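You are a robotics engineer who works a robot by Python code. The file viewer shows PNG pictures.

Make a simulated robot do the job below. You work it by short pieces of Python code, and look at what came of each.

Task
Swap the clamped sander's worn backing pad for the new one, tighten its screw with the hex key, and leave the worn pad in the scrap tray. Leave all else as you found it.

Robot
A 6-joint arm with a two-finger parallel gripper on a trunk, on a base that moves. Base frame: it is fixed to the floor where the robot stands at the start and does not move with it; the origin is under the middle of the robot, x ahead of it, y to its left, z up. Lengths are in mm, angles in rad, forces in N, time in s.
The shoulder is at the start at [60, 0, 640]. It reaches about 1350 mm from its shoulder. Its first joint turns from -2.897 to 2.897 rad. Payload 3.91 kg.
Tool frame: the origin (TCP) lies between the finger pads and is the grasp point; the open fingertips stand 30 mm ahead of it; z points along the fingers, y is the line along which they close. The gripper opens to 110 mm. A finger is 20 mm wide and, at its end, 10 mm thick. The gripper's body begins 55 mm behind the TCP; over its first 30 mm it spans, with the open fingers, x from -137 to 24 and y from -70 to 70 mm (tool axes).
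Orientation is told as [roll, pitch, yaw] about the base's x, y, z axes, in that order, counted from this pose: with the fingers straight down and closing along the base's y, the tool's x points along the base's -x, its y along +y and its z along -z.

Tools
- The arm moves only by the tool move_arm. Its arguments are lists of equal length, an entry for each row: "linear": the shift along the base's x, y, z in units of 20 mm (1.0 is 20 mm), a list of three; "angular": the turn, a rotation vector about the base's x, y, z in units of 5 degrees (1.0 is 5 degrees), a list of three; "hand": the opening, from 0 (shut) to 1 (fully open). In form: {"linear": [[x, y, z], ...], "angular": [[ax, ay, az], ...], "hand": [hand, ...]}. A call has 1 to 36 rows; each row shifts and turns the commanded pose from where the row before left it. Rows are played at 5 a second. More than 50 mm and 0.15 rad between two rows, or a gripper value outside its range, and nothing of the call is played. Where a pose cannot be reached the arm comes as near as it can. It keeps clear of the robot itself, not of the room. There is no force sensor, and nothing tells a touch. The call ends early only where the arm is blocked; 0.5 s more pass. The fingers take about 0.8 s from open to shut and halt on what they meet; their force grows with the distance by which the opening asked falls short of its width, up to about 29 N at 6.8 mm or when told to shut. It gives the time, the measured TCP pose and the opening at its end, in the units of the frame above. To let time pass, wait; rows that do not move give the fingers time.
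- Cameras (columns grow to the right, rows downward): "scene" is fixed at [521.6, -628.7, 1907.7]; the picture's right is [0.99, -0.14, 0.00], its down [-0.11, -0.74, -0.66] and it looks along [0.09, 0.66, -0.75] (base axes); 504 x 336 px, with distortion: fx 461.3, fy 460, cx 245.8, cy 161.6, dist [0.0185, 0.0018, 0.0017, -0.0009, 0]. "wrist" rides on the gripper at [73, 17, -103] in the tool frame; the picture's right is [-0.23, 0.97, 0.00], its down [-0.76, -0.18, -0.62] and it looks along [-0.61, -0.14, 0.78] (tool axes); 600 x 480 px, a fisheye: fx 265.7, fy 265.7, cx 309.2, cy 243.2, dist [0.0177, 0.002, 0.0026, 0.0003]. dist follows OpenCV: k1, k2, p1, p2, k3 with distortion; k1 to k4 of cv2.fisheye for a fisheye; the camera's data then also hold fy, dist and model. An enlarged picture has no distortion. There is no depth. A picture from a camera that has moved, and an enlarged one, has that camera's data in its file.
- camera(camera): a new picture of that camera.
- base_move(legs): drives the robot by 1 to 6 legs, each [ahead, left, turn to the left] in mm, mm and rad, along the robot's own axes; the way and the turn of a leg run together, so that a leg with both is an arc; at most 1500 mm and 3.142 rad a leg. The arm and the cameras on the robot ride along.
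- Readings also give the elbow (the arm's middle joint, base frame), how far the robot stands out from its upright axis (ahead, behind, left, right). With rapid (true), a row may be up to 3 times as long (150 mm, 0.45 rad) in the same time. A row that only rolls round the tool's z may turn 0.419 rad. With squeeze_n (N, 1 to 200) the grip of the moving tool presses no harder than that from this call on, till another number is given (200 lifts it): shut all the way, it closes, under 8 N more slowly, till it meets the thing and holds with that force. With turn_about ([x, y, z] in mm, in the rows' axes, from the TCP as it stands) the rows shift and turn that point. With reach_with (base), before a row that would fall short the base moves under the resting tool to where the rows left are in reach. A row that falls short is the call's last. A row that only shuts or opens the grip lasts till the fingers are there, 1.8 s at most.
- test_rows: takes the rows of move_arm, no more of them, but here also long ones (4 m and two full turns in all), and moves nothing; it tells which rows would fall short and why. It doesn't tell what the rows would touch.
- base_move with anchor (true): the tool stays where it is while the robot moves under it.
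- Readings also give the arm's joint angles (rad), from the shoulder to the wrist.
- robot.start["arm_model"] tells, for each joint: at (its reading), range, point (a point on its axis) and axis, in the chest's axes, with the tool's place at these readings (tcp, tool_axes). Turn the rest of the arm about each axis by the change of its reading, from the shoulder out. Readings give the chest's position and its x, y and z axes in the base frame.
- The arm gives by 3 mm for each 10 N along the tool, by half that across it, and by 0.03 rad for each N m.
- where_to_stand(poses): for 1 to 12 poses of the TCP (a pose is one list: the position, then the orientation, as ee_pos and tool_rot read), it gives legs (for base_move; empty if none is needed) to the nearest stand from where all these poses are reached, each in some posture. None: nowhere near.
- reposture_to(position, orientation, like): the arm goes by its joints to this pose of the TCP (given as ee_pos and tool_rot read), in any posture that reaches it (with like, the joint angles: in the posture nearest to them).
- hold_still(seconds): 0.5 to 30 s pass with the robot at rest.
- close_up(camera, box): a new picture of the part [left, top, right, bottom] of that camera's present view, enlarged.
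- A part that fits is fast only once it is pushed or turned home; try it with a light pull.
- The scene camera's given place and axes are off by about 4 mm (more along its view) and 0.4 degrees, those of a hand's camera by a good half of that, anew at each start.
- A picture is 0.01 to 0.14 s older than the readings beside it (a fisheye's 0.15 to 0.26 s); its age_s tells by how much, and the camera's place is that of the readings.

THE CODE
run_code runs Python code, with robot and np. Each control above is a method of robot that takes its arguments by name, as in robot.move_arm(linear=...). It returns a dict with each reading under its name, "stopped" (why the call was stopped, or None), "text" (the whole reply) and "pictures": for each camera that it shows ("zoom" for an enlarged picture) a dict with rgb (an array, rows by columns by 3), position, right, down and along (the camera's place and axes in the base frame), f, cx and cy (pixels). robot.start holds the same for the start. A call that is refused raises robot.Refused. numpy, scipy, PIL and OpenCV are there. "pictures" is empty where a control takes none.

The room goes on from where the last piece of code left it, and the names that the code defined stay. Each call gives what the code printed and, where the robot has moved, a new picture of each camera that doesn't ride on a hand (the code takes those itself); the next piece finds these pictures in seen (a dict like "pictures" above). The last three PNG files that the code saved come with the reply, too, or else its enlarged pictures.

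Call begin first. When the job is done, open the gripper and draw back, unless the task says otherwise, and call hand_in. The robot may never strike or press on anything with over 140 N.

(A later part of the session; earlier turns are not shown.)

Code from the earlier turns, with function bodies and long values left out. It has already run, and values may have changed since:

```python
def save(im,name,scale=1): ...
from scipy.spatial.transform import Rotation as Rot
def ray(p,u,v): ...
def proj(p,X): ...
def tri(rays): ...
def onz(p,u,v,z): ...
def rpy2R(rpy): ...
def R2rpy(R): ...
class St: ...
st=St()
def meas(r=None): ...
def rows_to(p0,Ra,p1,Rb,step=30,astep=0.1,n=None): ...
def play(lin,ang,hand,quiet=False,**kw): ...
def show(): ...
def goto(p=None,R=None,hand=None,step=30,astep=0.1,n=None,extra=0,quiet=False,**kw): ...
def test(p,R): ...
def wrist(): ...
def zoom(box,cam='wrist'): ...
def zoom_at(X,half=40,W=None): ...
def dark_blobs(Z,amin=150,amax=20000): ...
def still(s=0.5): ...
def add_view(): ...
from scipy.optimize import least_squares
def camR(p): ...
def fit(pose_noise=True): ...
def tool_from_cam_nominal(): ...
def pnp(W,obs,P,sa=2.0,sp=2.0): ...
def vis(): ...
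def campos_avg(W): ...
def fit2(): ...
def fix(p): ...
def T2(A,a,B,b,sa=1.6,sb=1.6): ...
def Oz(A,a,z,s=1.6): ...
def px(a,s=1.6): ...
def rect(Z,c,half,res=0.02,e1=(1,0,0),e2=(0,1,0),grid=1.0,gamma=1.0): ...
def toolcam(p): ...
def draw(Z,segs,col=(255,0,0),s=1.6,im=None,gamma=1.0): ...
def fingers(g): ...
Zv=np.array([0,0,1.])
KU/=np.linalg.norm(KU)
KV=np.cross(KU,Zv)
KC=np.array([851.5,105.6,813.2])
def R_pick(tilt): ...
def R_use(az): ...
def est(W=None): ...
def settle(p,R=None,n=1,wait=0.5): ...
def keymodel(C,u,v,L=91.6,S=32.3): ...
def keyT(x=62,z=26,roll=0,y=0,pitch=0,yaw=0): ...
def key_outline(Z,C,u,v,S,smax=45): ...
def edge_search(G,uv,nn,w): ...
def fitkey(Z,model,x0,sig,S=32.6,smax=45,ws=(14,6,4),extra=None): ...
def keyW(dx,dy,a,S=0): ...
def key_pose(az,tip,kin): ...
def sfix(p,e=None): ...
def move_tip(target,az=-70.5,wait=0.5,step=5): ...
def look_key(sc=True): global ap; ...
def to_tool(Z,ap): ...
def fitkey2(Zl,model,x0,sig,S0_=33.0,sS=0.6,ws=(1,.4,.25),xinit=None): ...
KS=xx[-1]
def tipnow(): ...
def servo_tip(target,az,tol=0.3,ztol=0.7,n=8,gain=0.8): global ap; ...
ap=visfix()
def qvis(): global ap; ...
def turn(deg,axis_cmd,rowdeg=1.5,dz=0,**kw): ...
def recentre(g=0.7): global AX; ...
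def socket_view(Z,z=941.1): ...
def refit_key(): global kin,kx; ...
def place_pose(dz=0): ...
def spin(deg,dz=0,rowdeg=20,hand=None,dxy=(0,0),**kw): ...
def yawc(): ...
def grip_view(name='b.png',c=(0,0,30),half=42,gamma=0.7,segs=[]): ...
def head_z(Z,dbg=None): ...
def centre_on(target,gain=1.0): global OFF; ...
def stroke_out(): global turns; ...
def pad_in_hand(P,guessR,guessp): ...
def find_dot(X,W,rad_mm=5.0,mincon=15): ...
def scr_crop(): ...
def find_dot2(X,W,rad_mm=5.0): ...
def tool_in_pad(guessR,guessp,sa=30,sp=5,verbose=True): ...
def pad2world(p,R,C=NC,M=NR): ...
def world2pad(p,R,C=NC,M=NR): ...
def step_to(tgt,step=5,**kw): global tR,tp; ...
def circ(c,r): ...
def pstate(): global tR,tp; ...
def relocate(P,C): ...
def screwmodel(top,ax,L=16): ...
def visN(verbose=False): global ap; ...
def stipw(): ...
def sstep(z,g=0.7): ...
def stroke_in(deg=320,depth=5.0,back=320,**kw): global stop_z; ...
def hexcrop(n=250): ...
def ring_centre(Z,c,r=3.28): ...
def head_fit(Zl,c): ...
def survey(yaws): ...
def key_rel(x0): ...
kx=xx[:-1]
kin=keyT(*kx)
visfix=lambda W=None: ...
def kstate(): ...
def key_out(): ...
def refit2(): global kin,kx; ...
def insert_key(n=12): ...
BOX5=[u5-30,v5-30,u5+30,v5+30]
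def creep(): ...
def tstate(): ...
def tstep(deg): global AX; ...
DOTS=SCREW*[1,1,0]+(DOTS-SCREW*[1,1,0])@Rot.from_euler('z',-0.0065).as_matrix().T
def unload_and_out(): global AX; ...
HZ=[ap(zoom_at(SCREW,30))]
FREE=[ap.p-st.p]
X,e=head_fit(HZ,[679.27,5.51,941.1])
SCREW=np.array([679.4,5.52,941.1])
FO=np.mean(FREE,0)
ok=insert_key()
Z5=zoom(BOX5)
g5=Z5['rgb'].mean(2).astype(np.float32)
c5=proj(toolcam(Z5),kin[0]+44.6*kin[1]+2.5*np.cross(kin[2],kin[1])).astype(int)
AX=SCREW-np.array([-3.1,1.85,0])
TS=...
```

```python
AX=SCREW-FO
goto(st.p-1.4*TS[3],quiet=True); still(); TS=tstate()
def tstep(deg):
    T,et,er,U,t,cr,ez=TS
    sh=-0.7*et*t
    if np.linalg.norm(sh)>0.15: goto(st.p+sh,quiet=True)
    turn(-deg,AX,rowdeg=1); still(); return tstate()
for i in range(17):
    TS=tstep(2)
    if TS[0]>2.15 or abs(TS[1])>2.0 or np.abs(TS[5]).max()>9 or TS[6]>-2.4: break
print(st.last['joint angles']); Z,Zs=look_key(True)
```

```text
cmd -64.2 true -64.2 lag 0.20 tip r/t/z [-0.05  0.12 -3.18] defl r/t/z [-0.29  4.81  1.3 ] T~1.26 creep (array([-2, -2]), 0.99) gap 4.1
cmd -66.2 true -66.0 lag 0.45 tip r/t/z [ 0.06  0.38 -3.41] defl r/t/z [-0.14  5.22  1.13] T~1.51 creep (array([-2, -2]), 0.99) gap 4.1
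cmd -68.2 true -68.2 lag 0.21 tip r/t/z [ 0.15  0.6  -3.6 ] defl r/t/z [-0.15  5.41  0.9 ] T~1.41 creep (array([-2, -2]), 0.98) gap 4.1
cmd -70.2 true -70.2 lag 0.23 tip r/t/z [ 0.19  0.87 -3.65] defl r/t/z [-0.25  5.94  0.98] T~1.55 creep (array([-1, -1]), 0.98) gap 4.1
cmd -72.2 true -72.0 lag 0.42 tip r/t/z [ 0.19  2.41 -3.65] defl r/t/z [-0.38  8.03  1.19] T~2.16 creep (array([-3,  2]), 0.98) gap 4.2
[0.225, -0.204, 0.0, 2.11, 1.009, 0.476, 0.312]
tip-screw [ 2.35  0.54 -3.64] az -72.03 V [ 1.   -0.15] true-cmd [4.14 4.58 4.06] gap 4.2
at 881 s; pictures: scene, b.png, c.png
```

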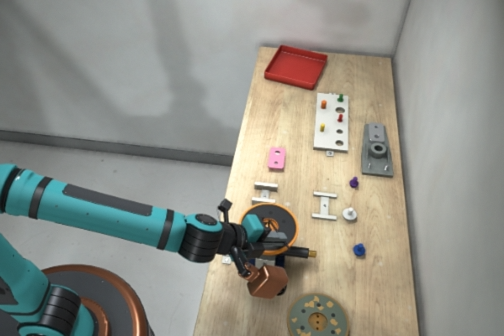

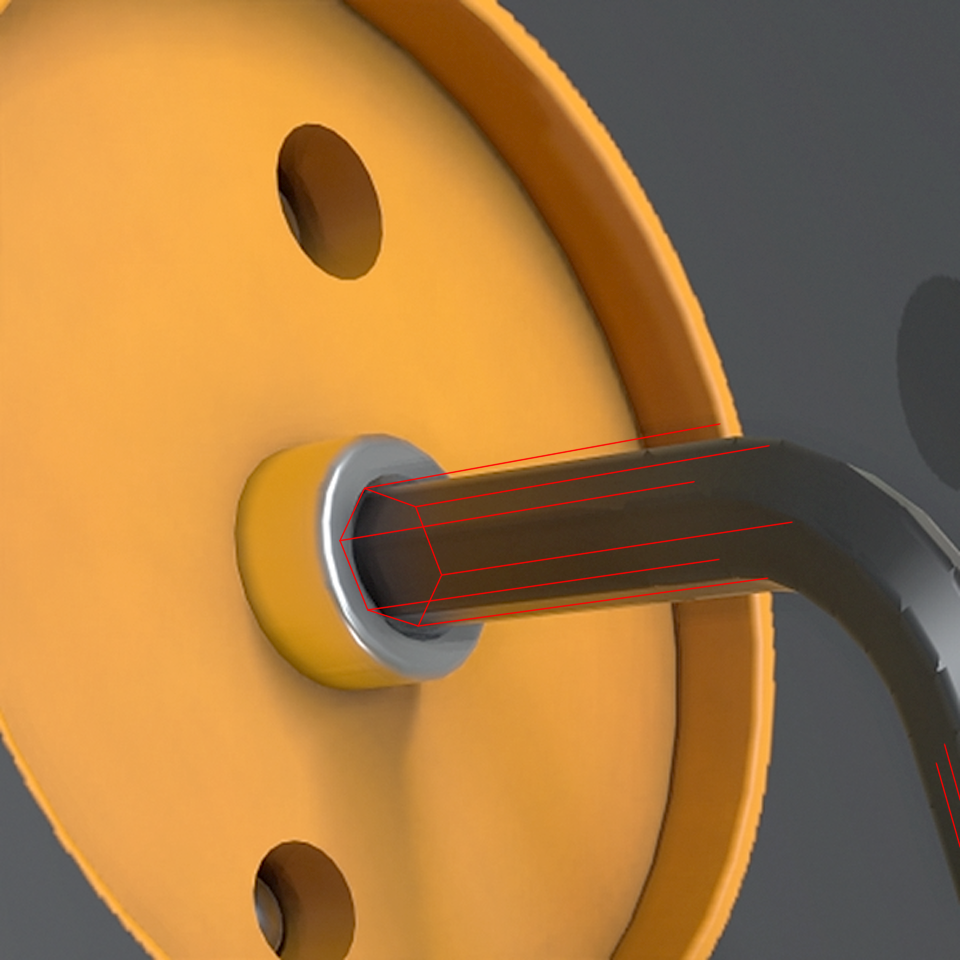

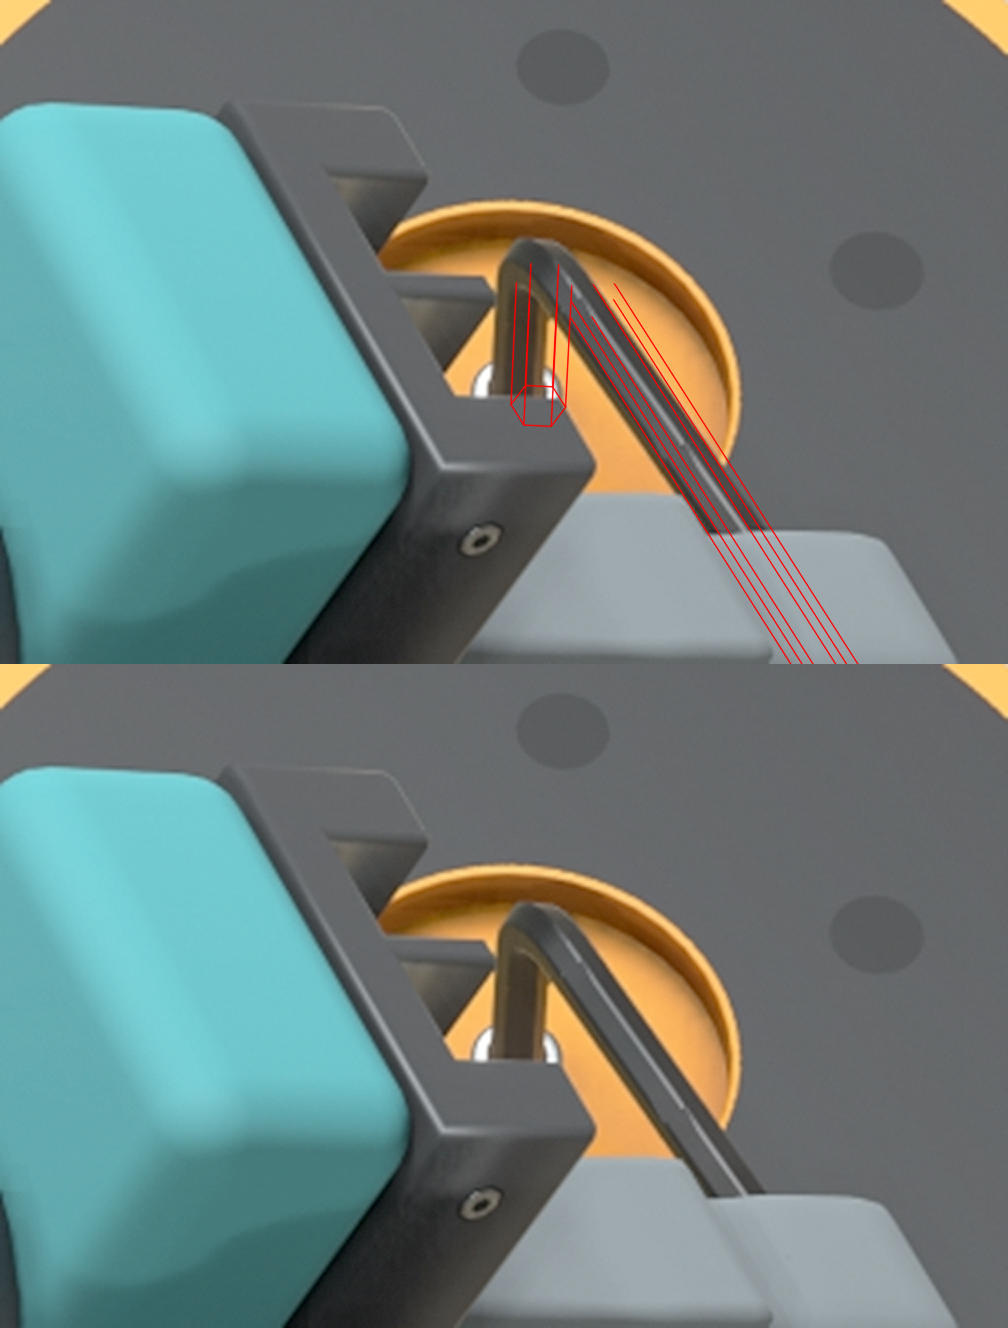

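```python
t=TS[4]; p0=ap.p.copy(); g0=ap.p+ap.R@np.array([0,0,25.5])
for i in range(2):
    goto(st.p-1.0*t,quiet=True); still(); TS=tstate(); g=ap.p+ap.R@np.array([0,0,25.5]); print('   grip point moved %.2f mm along the stroke'%(-(g-g0)@t))
    if np.abs(TS[5]).max()>8: break
Z,Zs=look_key(True)
```

```text
cmd -72.2 true -72.1 lag 0.31 tip r/t/z [ 0.15  2.31 -3.55] defl r/t/z [-0.51  8.73  1.29] T~2.26 creep (array([-3,  0]), 0.98) gap 4.2
   grip point moved 0.27 mm along the stroke
cmd -72.2 true -72.2 lag 0.27 tip r/t/z [ 0.15  2.28 -3.53] defl r/t/z [-0.55  9.57  1.28] T~2.44 creep (array([-2,  1]), 0.98) gap 4.2
   grip point moved 0.41 mm along the stroke
tip-screw [ 2.22  0.53 -3.53] az -72.18 V [ 1.23 -0.13] true-cmd [5.56 5.18 4.14] gap 4.2
at 883 s; pictures: scene, b.png, c.png
```

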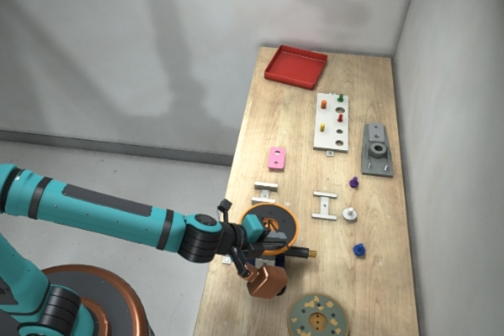

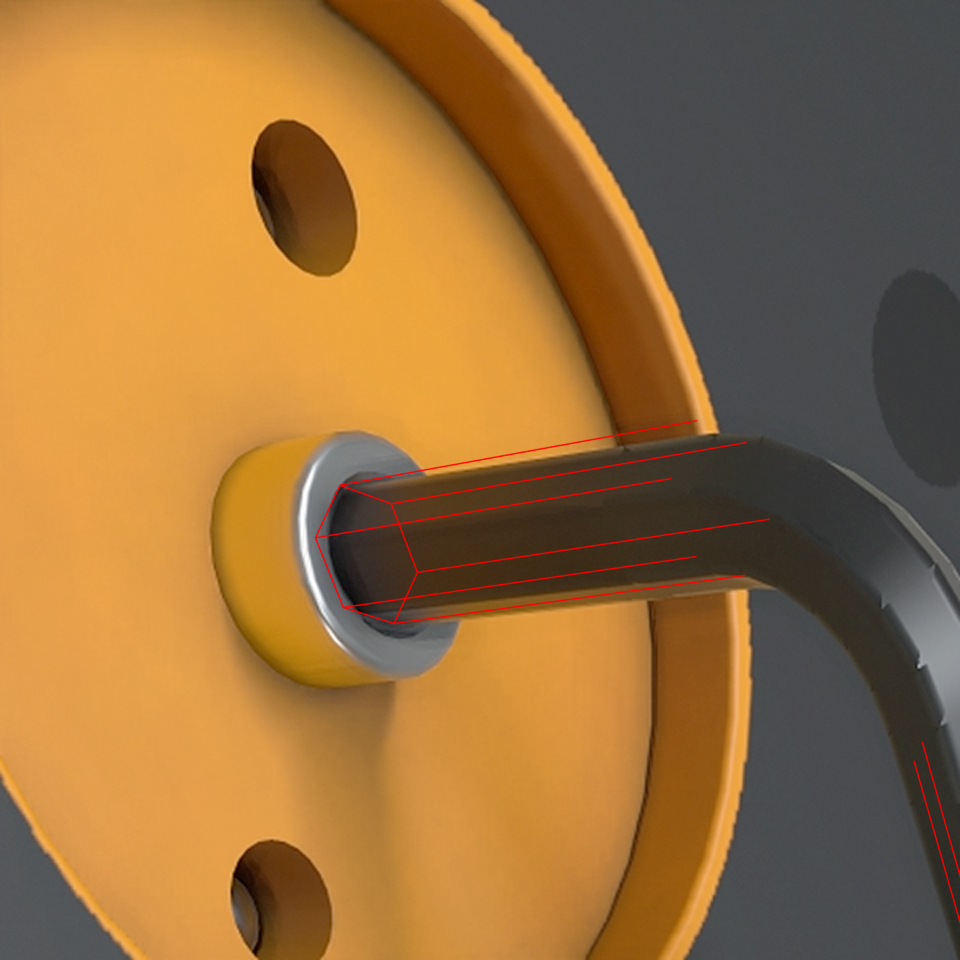

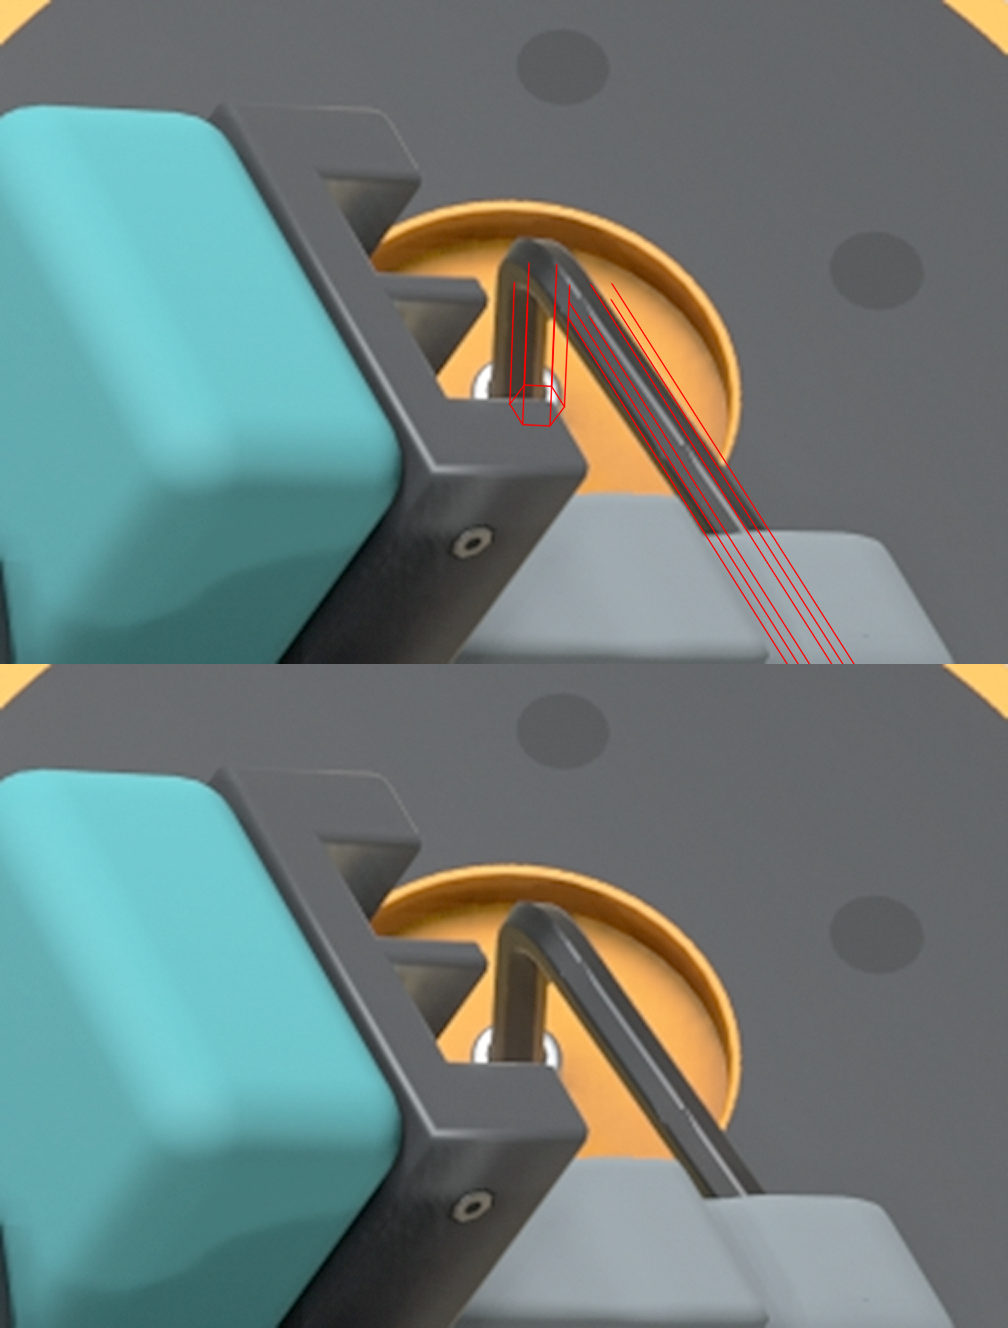

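```python
for d in (4,3,1.5):
    goto(st.p+d*t,step=1,quiet=True); still(); TS=tstate()
d=ap.p-st.p-FO; d[2]=0; print(d)
AX=SCREW-FO
goto(st.p+0.7*d,quiet=True); turn(1.5,AX); still(); TS=tstate()
for i in range(3):
    goto(st.p+[0,0,2],step=1,quiet=True); still(); TS=tstate()
Z,Zs=look_key(True)
```

```text
cmd -72.2 true -71.9 lag 0.50 tip r/t/z [ 0.15  2.17 -3.53] defl r/t/z [-0.34  5.94  1.26] T~1.71 creep (array([-3,  0]), 0.98) gap 4.1
cmd -72.2 true -71.8 lag 0.68 tip r/t/z [ 0.19  2.1  -3.58] defl r/t/z [-0.09  3.36  1.15] T~1.20 creep (array([-4,  0]), 0.98) gap 4.2
cmd -72.2 true -71.8 lag 0.63 tip r/t/z [ 0.27  2.35 -3.77] defl r/t/z [-0.1   2.2   1.12] T~0.89 creep (array([-4,  2]), 0.98) gap 4.2
[2.05 0.78 0.  ]
cmd -70.7 true -70.5 lag 0.44 tip r/t/z [ 0.49  2.87 -4.27] defl r/t/z [0.17 1.45 0.77] T~0.60 creep (array([-3,  3]), 0.99) gap 4.1
cmd -70.7 true -70.8 lag 0.16 tip r/t/z [ 0.42  3.31 -4.18] defl r/t/z [ 0.07  1.55 -1.27] T~0.46 creep (array([-3,  2]), 0.99) gap 4.1
cmd -70.7 true -70.7 lag 0.27 tip r/t/z [ 0.01  3.69 -3.22] defl r/t/z [-0.64  2.21 -1.78] T~0.68 creep (array([-7,  2]), 0.98) gap 4.2
cmd -70.7 true -70.6 lag 0.33 tip r/t/z [-0.48  3.02 -1.9 ] defl r/t/z [-1.17  1.62 -2.39] T~0.58 creep (array([-9, -1]), 0.98) gap 4.4
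tip-screw [ 2.69  1.43 -1.9 ] az -70.61 V [-0.24 -0.7 ] true-cmd [-2.22  3.33  0.46] gap 4.4
at 892 s; pictures: scene, b.png, c.png
```

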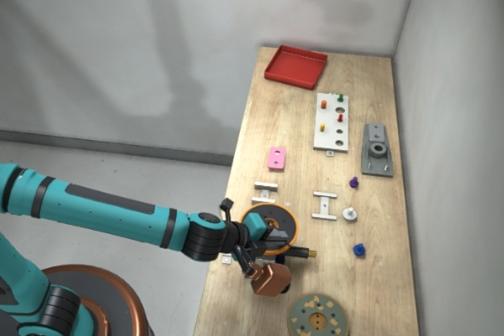

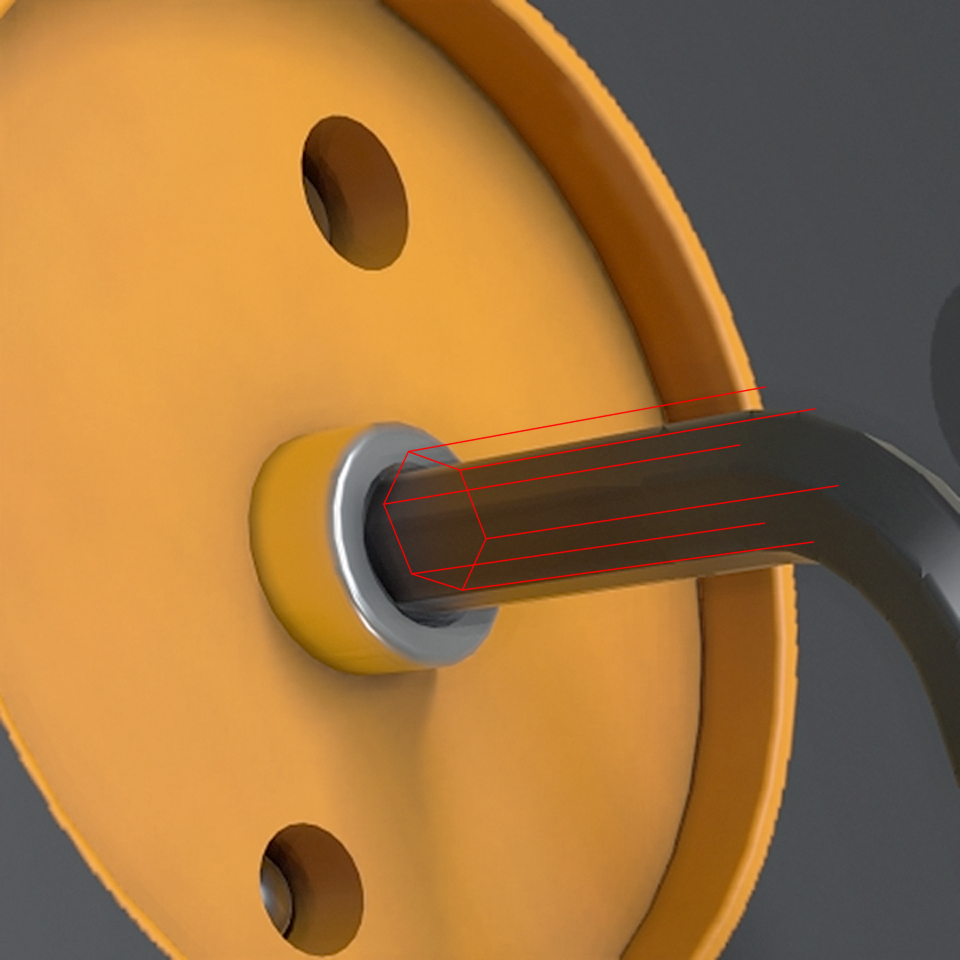

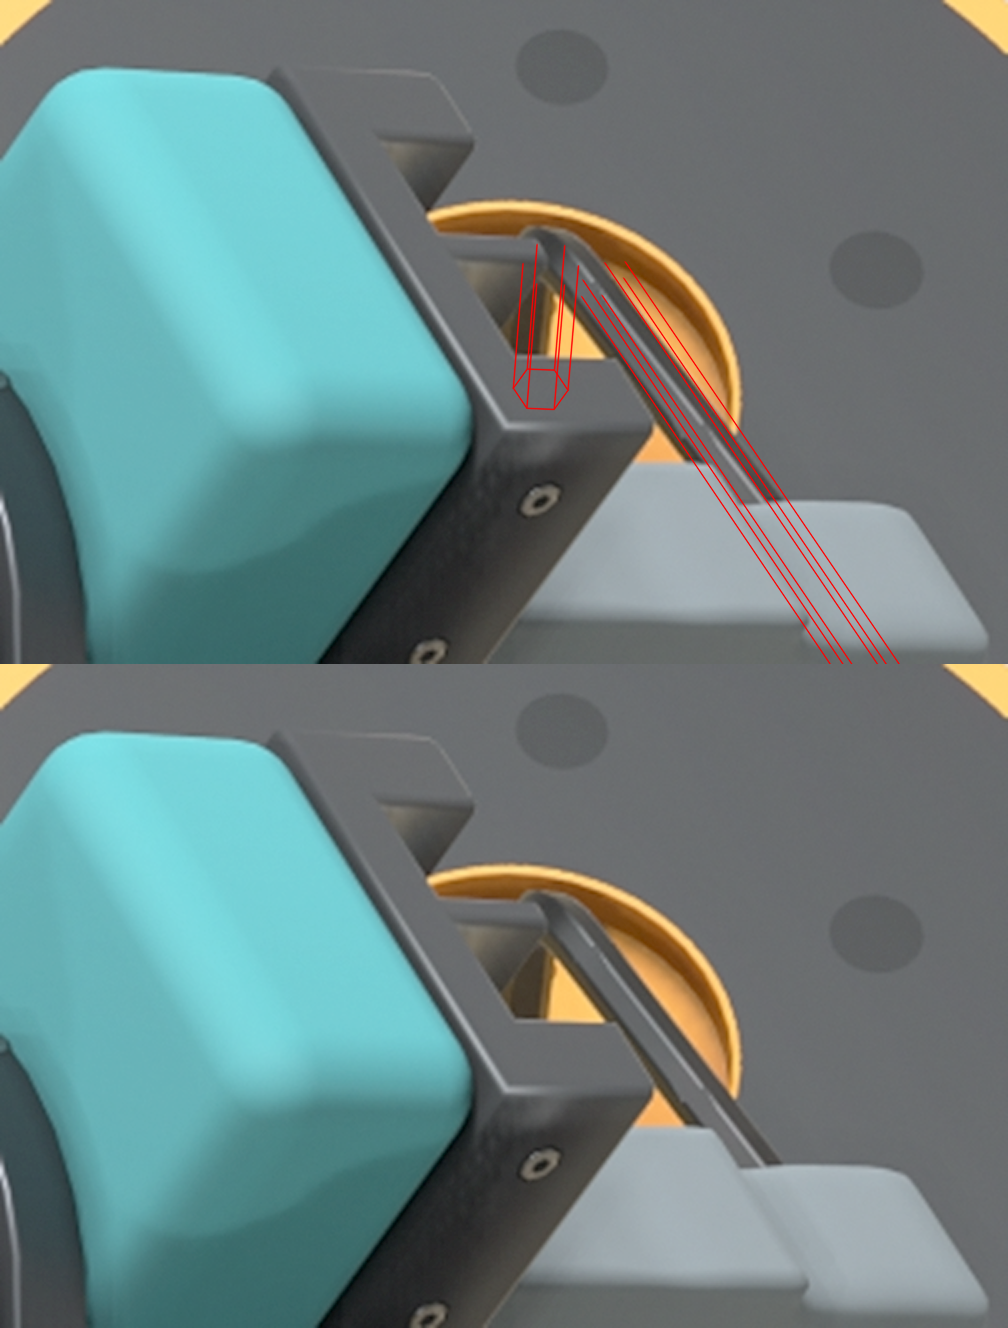

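```python
goto(st.p+[0,0,-3.5],step=1,quiet=True); still(); TS=tstate()
def fit_in_socket(show=True):
    global kx,kin
    W=wrist(); u,v=proj(toolcam(W),[45,-10,28]); K=toolcam(zoom([u-65,v-65,u+65,v+65])); Zs=to_tool(sfix(zoom([247,210,289,238],'scene')),ap)
    x=kx.copy(); x0=kx.copy(); ax=ap.R.T@(SCREW+[0,0,-2]-ap.p)
    for wf in (1,.5,.25):
        C,uu,vv=keyT(*x); data=[]
        for Z,smax,w,legs in ((K,45,22,(0,1)),(Zs,40,9,(0,))):
            G=Z['rgb'].astype(float).mean(2); obs=[]
            for c,nn,tip in key_outline(Z,C,uu,vv,26,smax):
                if tip or (c[1]>5 and 1 not in legs): continue
                e=edge_search(G,proj(Z,C+c[0]*uu+c[1]*vv+c[2]*np.cross(vv,uu)),nn,max(3,w*wf))
                if e is not None: obs.append((c,nn,e))
            data.append((Z,*[np.array([o[i] for o in obs]) for i in range(3)]))
        def res(xx):
            C,u,v=keyT(*xx); d=ax-C; out=[(xx-x0)/np.array([1,1,3,.3,3,1]),(d-(d@v)*v)/0.12]
            for Z,cs,ns,es in data:
                r=((proj(Z,C+cs@np.array([u,v,np.cross(v,u)]))-es)*ns).sum(1)/0.7; out.append(np.sign(r)*np.sqrt(2*np.log1p(r*r/2)+1e-12))
            return np.concatenate(out)
        s=least_squares(res,x); x=s.x
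    kx=x; kin=keyT(*kx); C,u,v=kin; U=ap.R@u; V=ap.R@v; t=np.cross(Zv,U)
    print('kx',kx,'cost',round(2*s.cost,1),[len(d[1]) for d in data],'tip',tipnow()-SCREW,'az %.1f'%np.degrees(np.arctan2(U[1],U[0])),'long arm rises %.1f deg, tip leans to +t %.1f deg'%(np.degrees(U[2]),np.degrees(V@t)))
    if show: save(draw(K,keymodel(*kin,S=KS),gamma=0.6),'b.png'); save(draw(Zs,keymodel(*kin,S=KS),s=2,gamma=0.6),'c.png')
fit_in_socket()
```

```text
cmd -70.7 true -70.6 lag 0.39 tip r/t/z [-0.15  2.55 -2.37] defl r/t/z [-0.53  1.09  0.21] T~0.49 creep (array([-7, -2]), 0.98) gap 4.3
kx [62.23 26.33 -2.05 -0.    5.02 -1.11] cost 64.9 [39, 18] tip [-0.01  0.12 -2.47] az -68.0 long arm rises -0.0 deg, tip leans to +t -1.1 deg
at 893 s; pictures: scene, b.png, c.png
```

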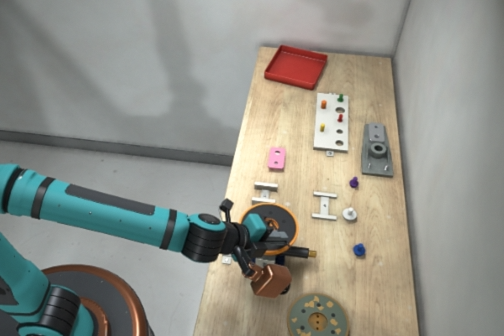

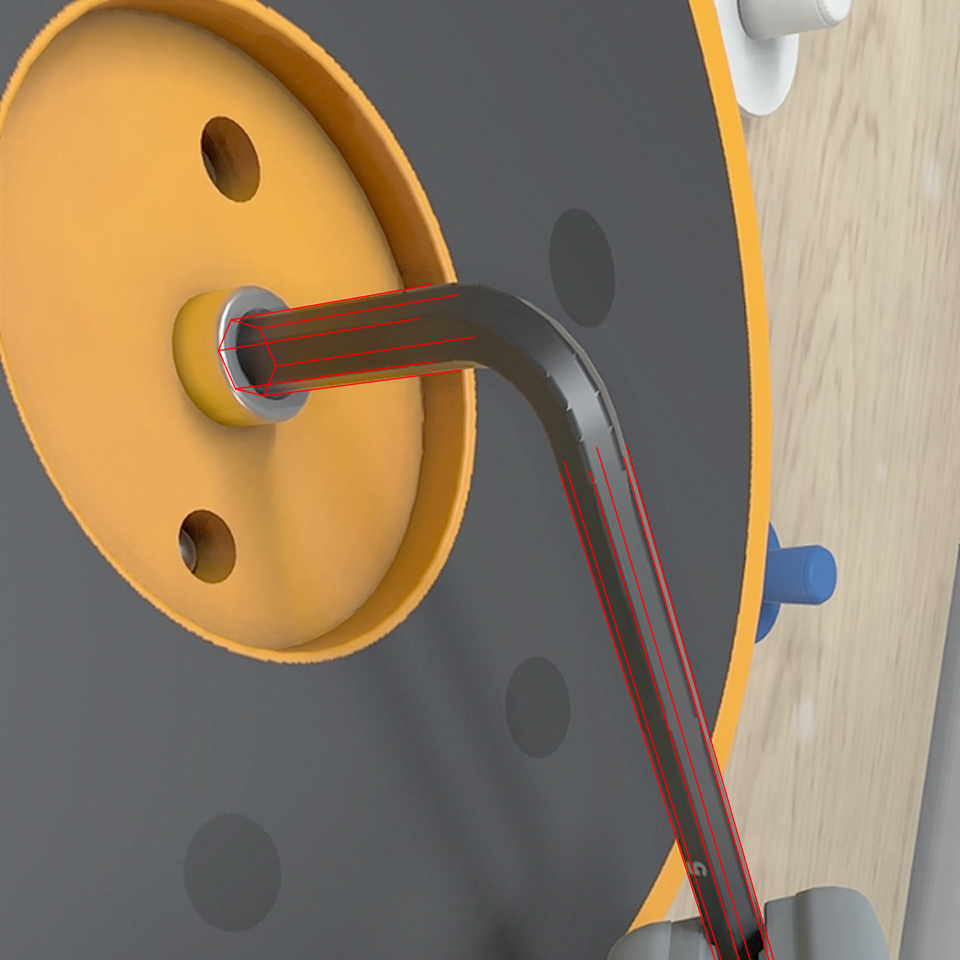

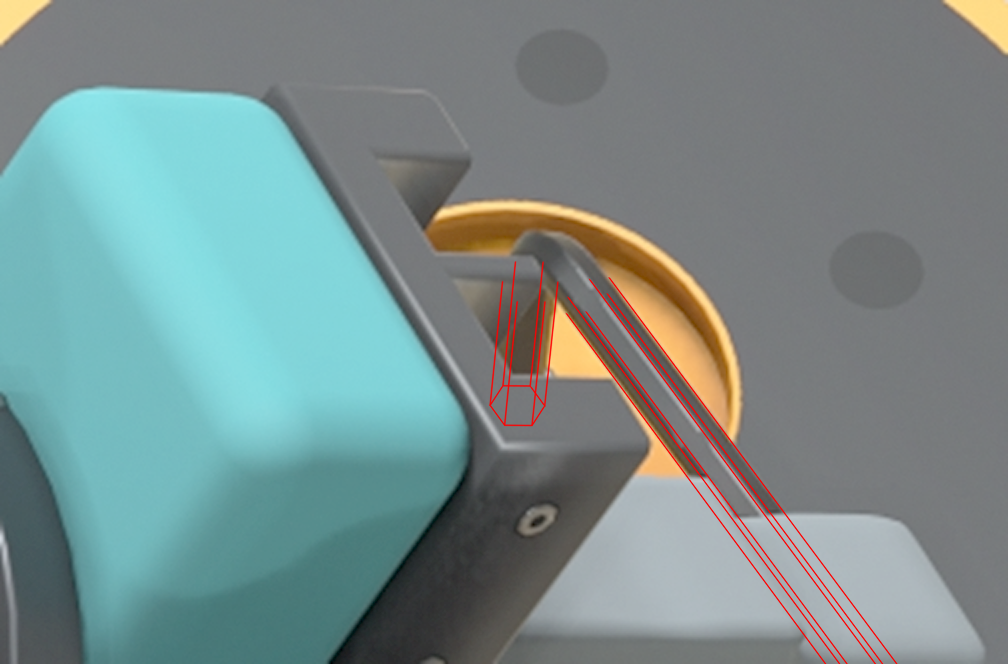

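```python
AX=SCREW-(ap.p-st.p); turn(3.5,AX,rowdeg=1); still(); visN(); print(ap.p-st.p); fit_in_socket(False)
for i in range(5):
    z0=ap.p[2]; goto(st.p+[0,0,1.2],quiet=True); still(); visN(); print('rose %.2f'%(ap.p[2]-z0),'tip',tipnow()-SCREW,'true-cmd',ap.p-st.p,st.last['finger_gap'],creep())
    if (ap.p-st.p)[2]<0.8: break
Z,Zs=look_key(False)
```

```text
[-2.52  2.72  3.04]
kx [62.28 26.27  0.91 -0.02  4.08 -0.6 ] cost 57.0 [39, 14] tip [-0.06  0.08 -2.53] az -66.0 long arm rises 0.1 deg, tip leans to +t -4.0 deg
rose 0.52 tip [ 0.13  0.26 -2.3 ] true-cmd [-2.18  3.14  2.36] 4.2 (array([-3, -4]), 0.97)
rose 2.58 tip [ 0.1  -0.48  0.98] true-cmd [-2.36  1.86  3.74] 4.3 (array([ 0, -6]), 0.98)
rose 1.21 tip [0.23 0.18 2.2 ] true-cmd [-2.22  2.51  3.75] 4.3 (array([ 0, -6]), 0.98)
rose 0.65 tip [-0.72  0.24  2.88] true-cmd [-3.18  2.55  3.2 ] 4.3 (array([ 0, -6]), 0.98)
rose 0.79 tip [-0.73  0.14  3.63] true-cmd [-3.2   2.49  2.79] 4.3 (array([ 0, -6]), 0.98)
tip-screw [-0.73  0.14  3.63] az -66.08 V [-3.73 -1.36] true-cmd [-3.2   2.49  2.8 ] gap 4.3
at 901 s; pictures: scene, b.png
```

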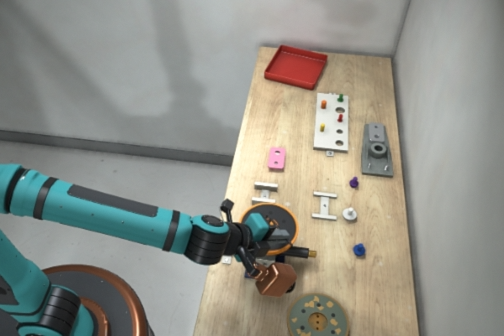

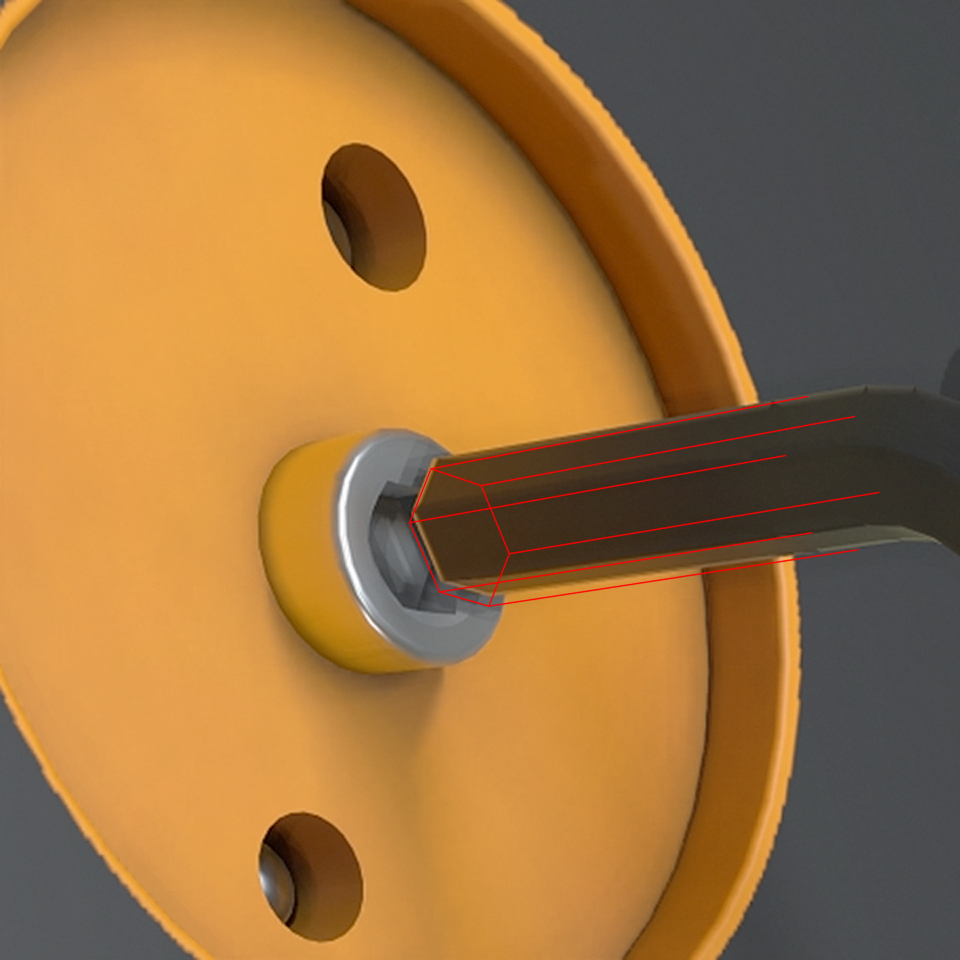

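```python
goto(st.p+[0,0,14],step=5,quiet=True); still(); visN(); HZ=[ap(zoom_at(SCREW,30))]
AX=SCREW-(ap.p-st.p); turn(-13,AX,rowdeg=3); still(); visN(True); HZ.append(ap(zoom_at(SCREW,30)))
refit2(); refit2()
save(np.hstack([rect(Z,[679.4,5.52,941.15],6.5,0.02) for Z in HZ]),'a.png')
```

```text
visN [0, 1, 2, 3, 4, 5] [1.09 1.32 0.25 0.23 0.23 0.27] 6.5
fitkey2 [62.48 26.65  1.32  0.05  4.18 -0.27 32.7 ] sd [0.06 0.18 0.22 0.08 0.22 0.12 0.05] [47, 47] 102.7
fitkey2 [62.49 26.64  1.35  0.06  4.16 -0.28 32.69] sd [0.06 0.18 0.22 0.08 0.22 0.12 0.05] [46, 47] 97.6
at 904 s; pictures: scene, c.png, b.png, a.png
```

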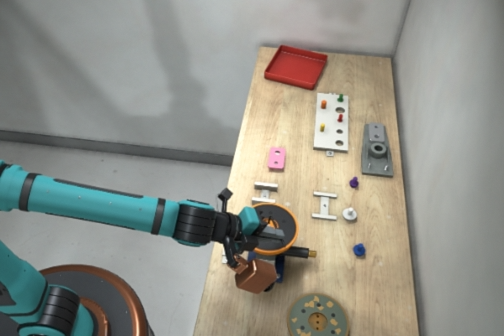

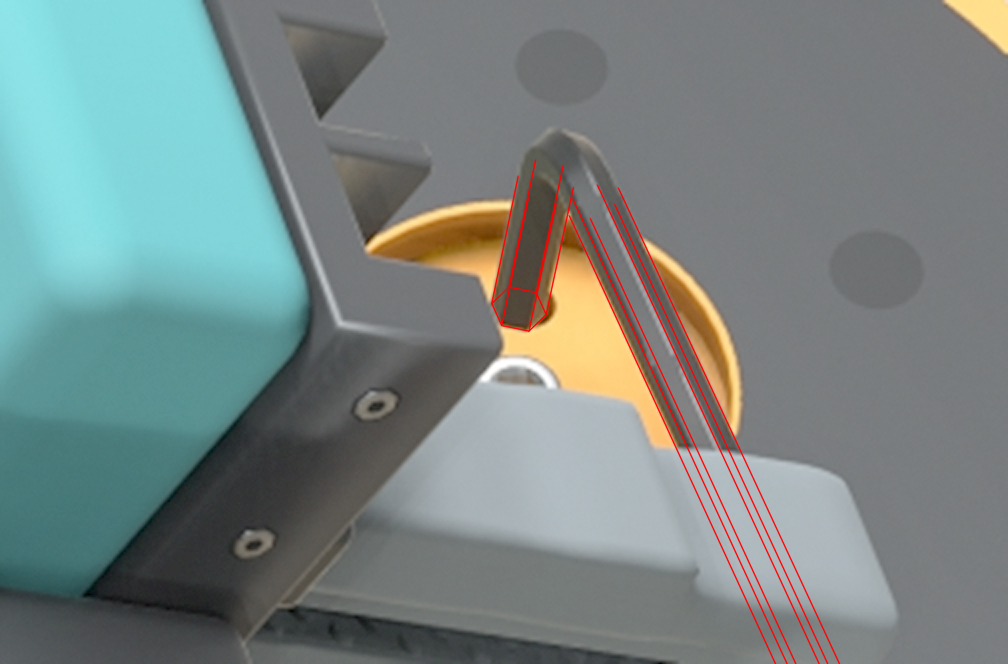

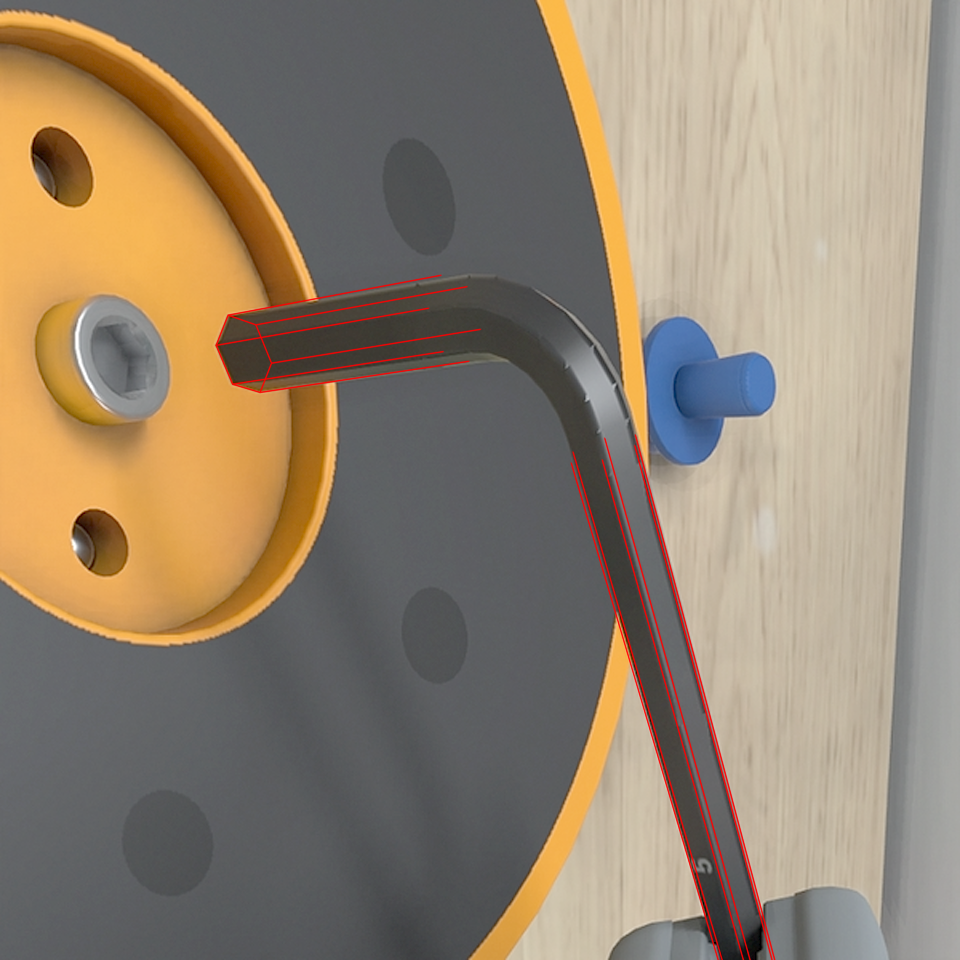

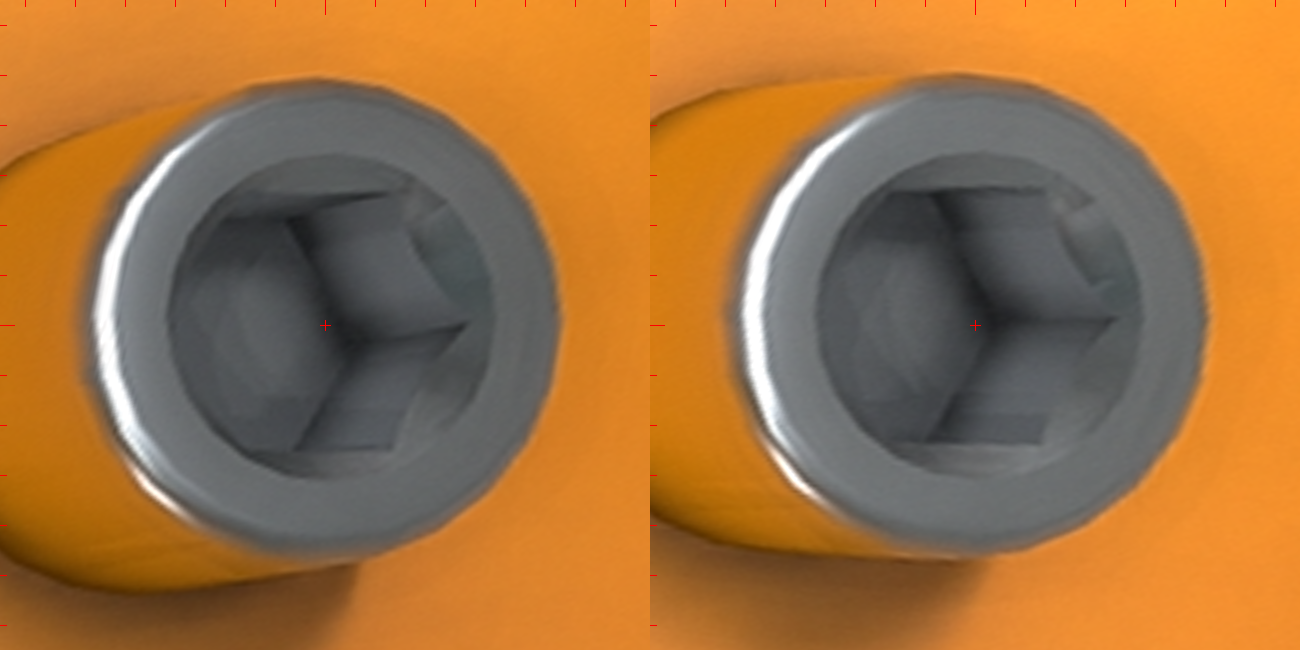

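```python
goto(st.p+[0,0,70],step=15,quiet=True)
goto([740,20,1090],[0,0,0],astep=0.09,step=20,quiet=True); goto([800,150,1060],[0,0,1.29],astep=0.1,step=20,quiet=True)
p,R=place_pose(100); goto(p,R,step=20); still()
W=wrist(); u,v=proj(toolcam(W),[45,-10,28]); Zk=toolcam(zoom([u-65,v-65,u+65,v+65])); save(draw(Zk,keymodel(*kin,S=KS),gamma=0.6),'a.png')
OFF=est()[0]-st.p; p,R=place_pose(12); goto(p-OFF,R,step=15); still(); settle(p,R)
W=wrist(); Z=fix(zoom_at(KC+40*KU,80,W)); save(draw(Z,keymodel(KC,KU,KV,S=KS),gamma=0.6),'b.png')
```

```text
t 915.4 pos [853.  167.3 938.3] rot [-0.503, -0.069, 1.322] gap 4.3 err [-3.22  0.    1.76] aerr(mrad) [ 2.3  -2.86  3.39] q [-0.255, 0.215, 0.0, 1.604, -0.241, 0.859, -0.934]
t 917.5 pos [854.4 169.2 848. ] rot [-0.501, -0.069, 1.32] gap 4.3 err [-4.48  2.66  0.86] aerr(mrad) [ 2.8  -0.93  1.52] q [-0.255, 0.253, 0.0, 1.717, -0.281, 0.712, -0.878]
settled [ 0.39 -1.4   0.57] [-0.02 -0.32  1.  ]
at 919 s; pictures: scene, a.png, b.png
```

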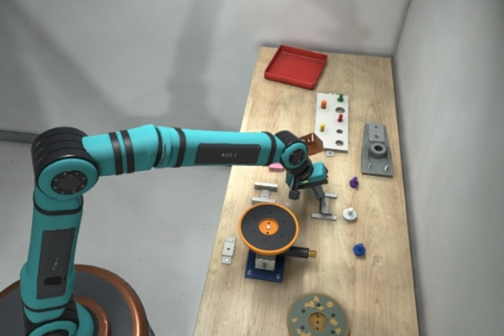

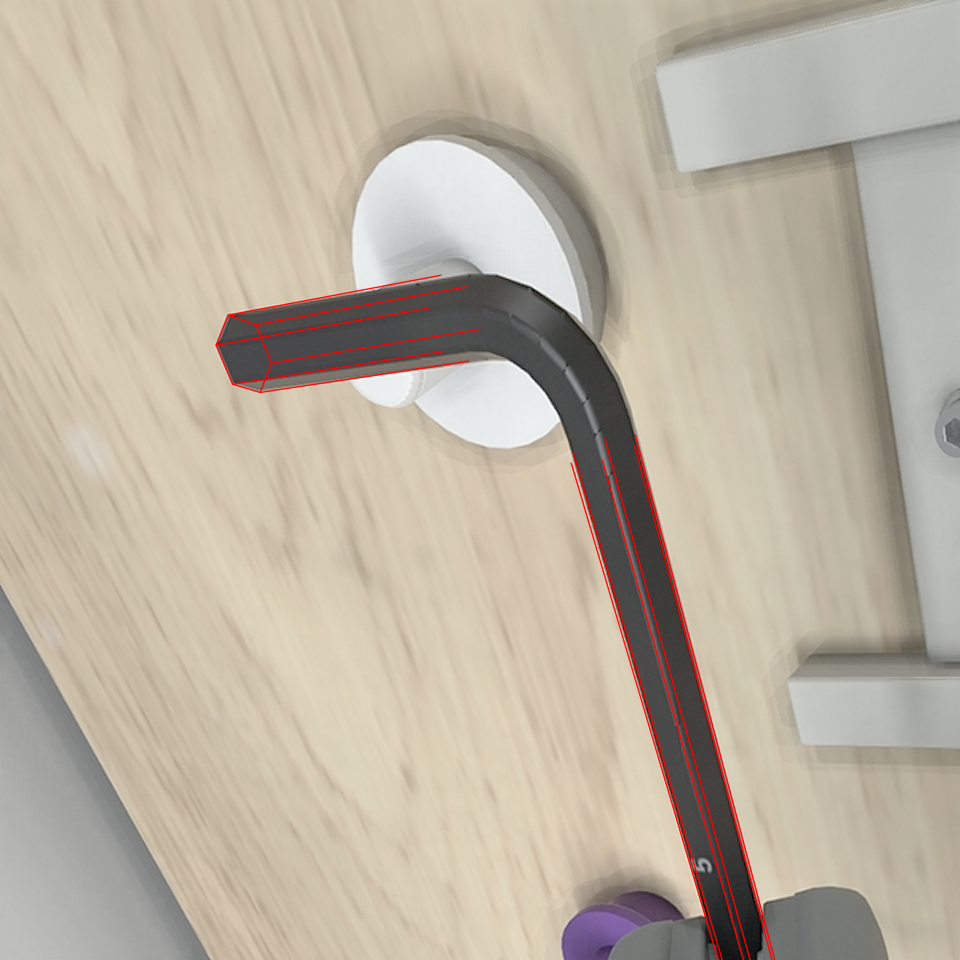

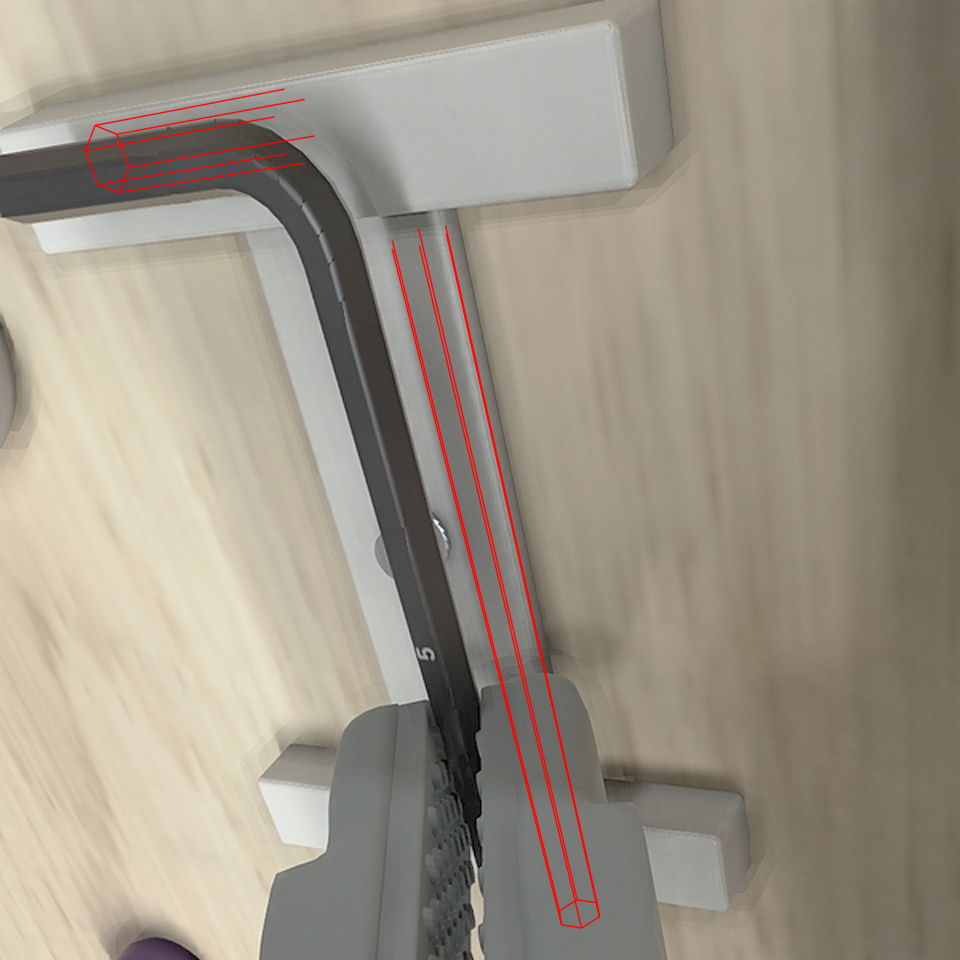

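```python
p,R=place_pose(0)
goto(st.p+[-0.3,1.0,-9],step=3,quiet=True); still(); e=est()[0]-p; print(e)
goto(st.p+[0,0,-e[2]-0.3]-0.5*e*[1,1,0],step=1.3,quiet=True); still(); print(est()[0]-p)
W=wrist(); Z=fix(zoom_at(KC+40*KU,80,W)); save(draw(Z,keymodel(KC,KU,KV,S=KS),gamma=0.6),'a.png')
goto(hand=10/110,extra=3,quiet=True); still()
goto(st.p-8*st.R[:,2]+[0,0,1],step=3,quiet=True); goto(st.p-40*st.R[:,2],step=15); still()
W=wrist(); Z=fix(zoom_at(KC+40*KU,75,W)); save(draw(Z,keymodel(KC,KU,KV,S=KS),gamma=0.6),'b.png')
```

```text
[-0.    1.38  3.49]
[ 0.05  0.84 -0.19]
t 926.0 pos [832.8 170.9 880.2] rot [-0.5, -0.065, 1.321] gap 10.3 err [-4.46  1.85  2.79] aerr(mrad) [0.19 0.6  5.38] q [-0.267, 0.204, 0.0, 1.724, -0.274, 0.757, -0.881]
at 926 s; pictures: scene, a.png, b.png
```

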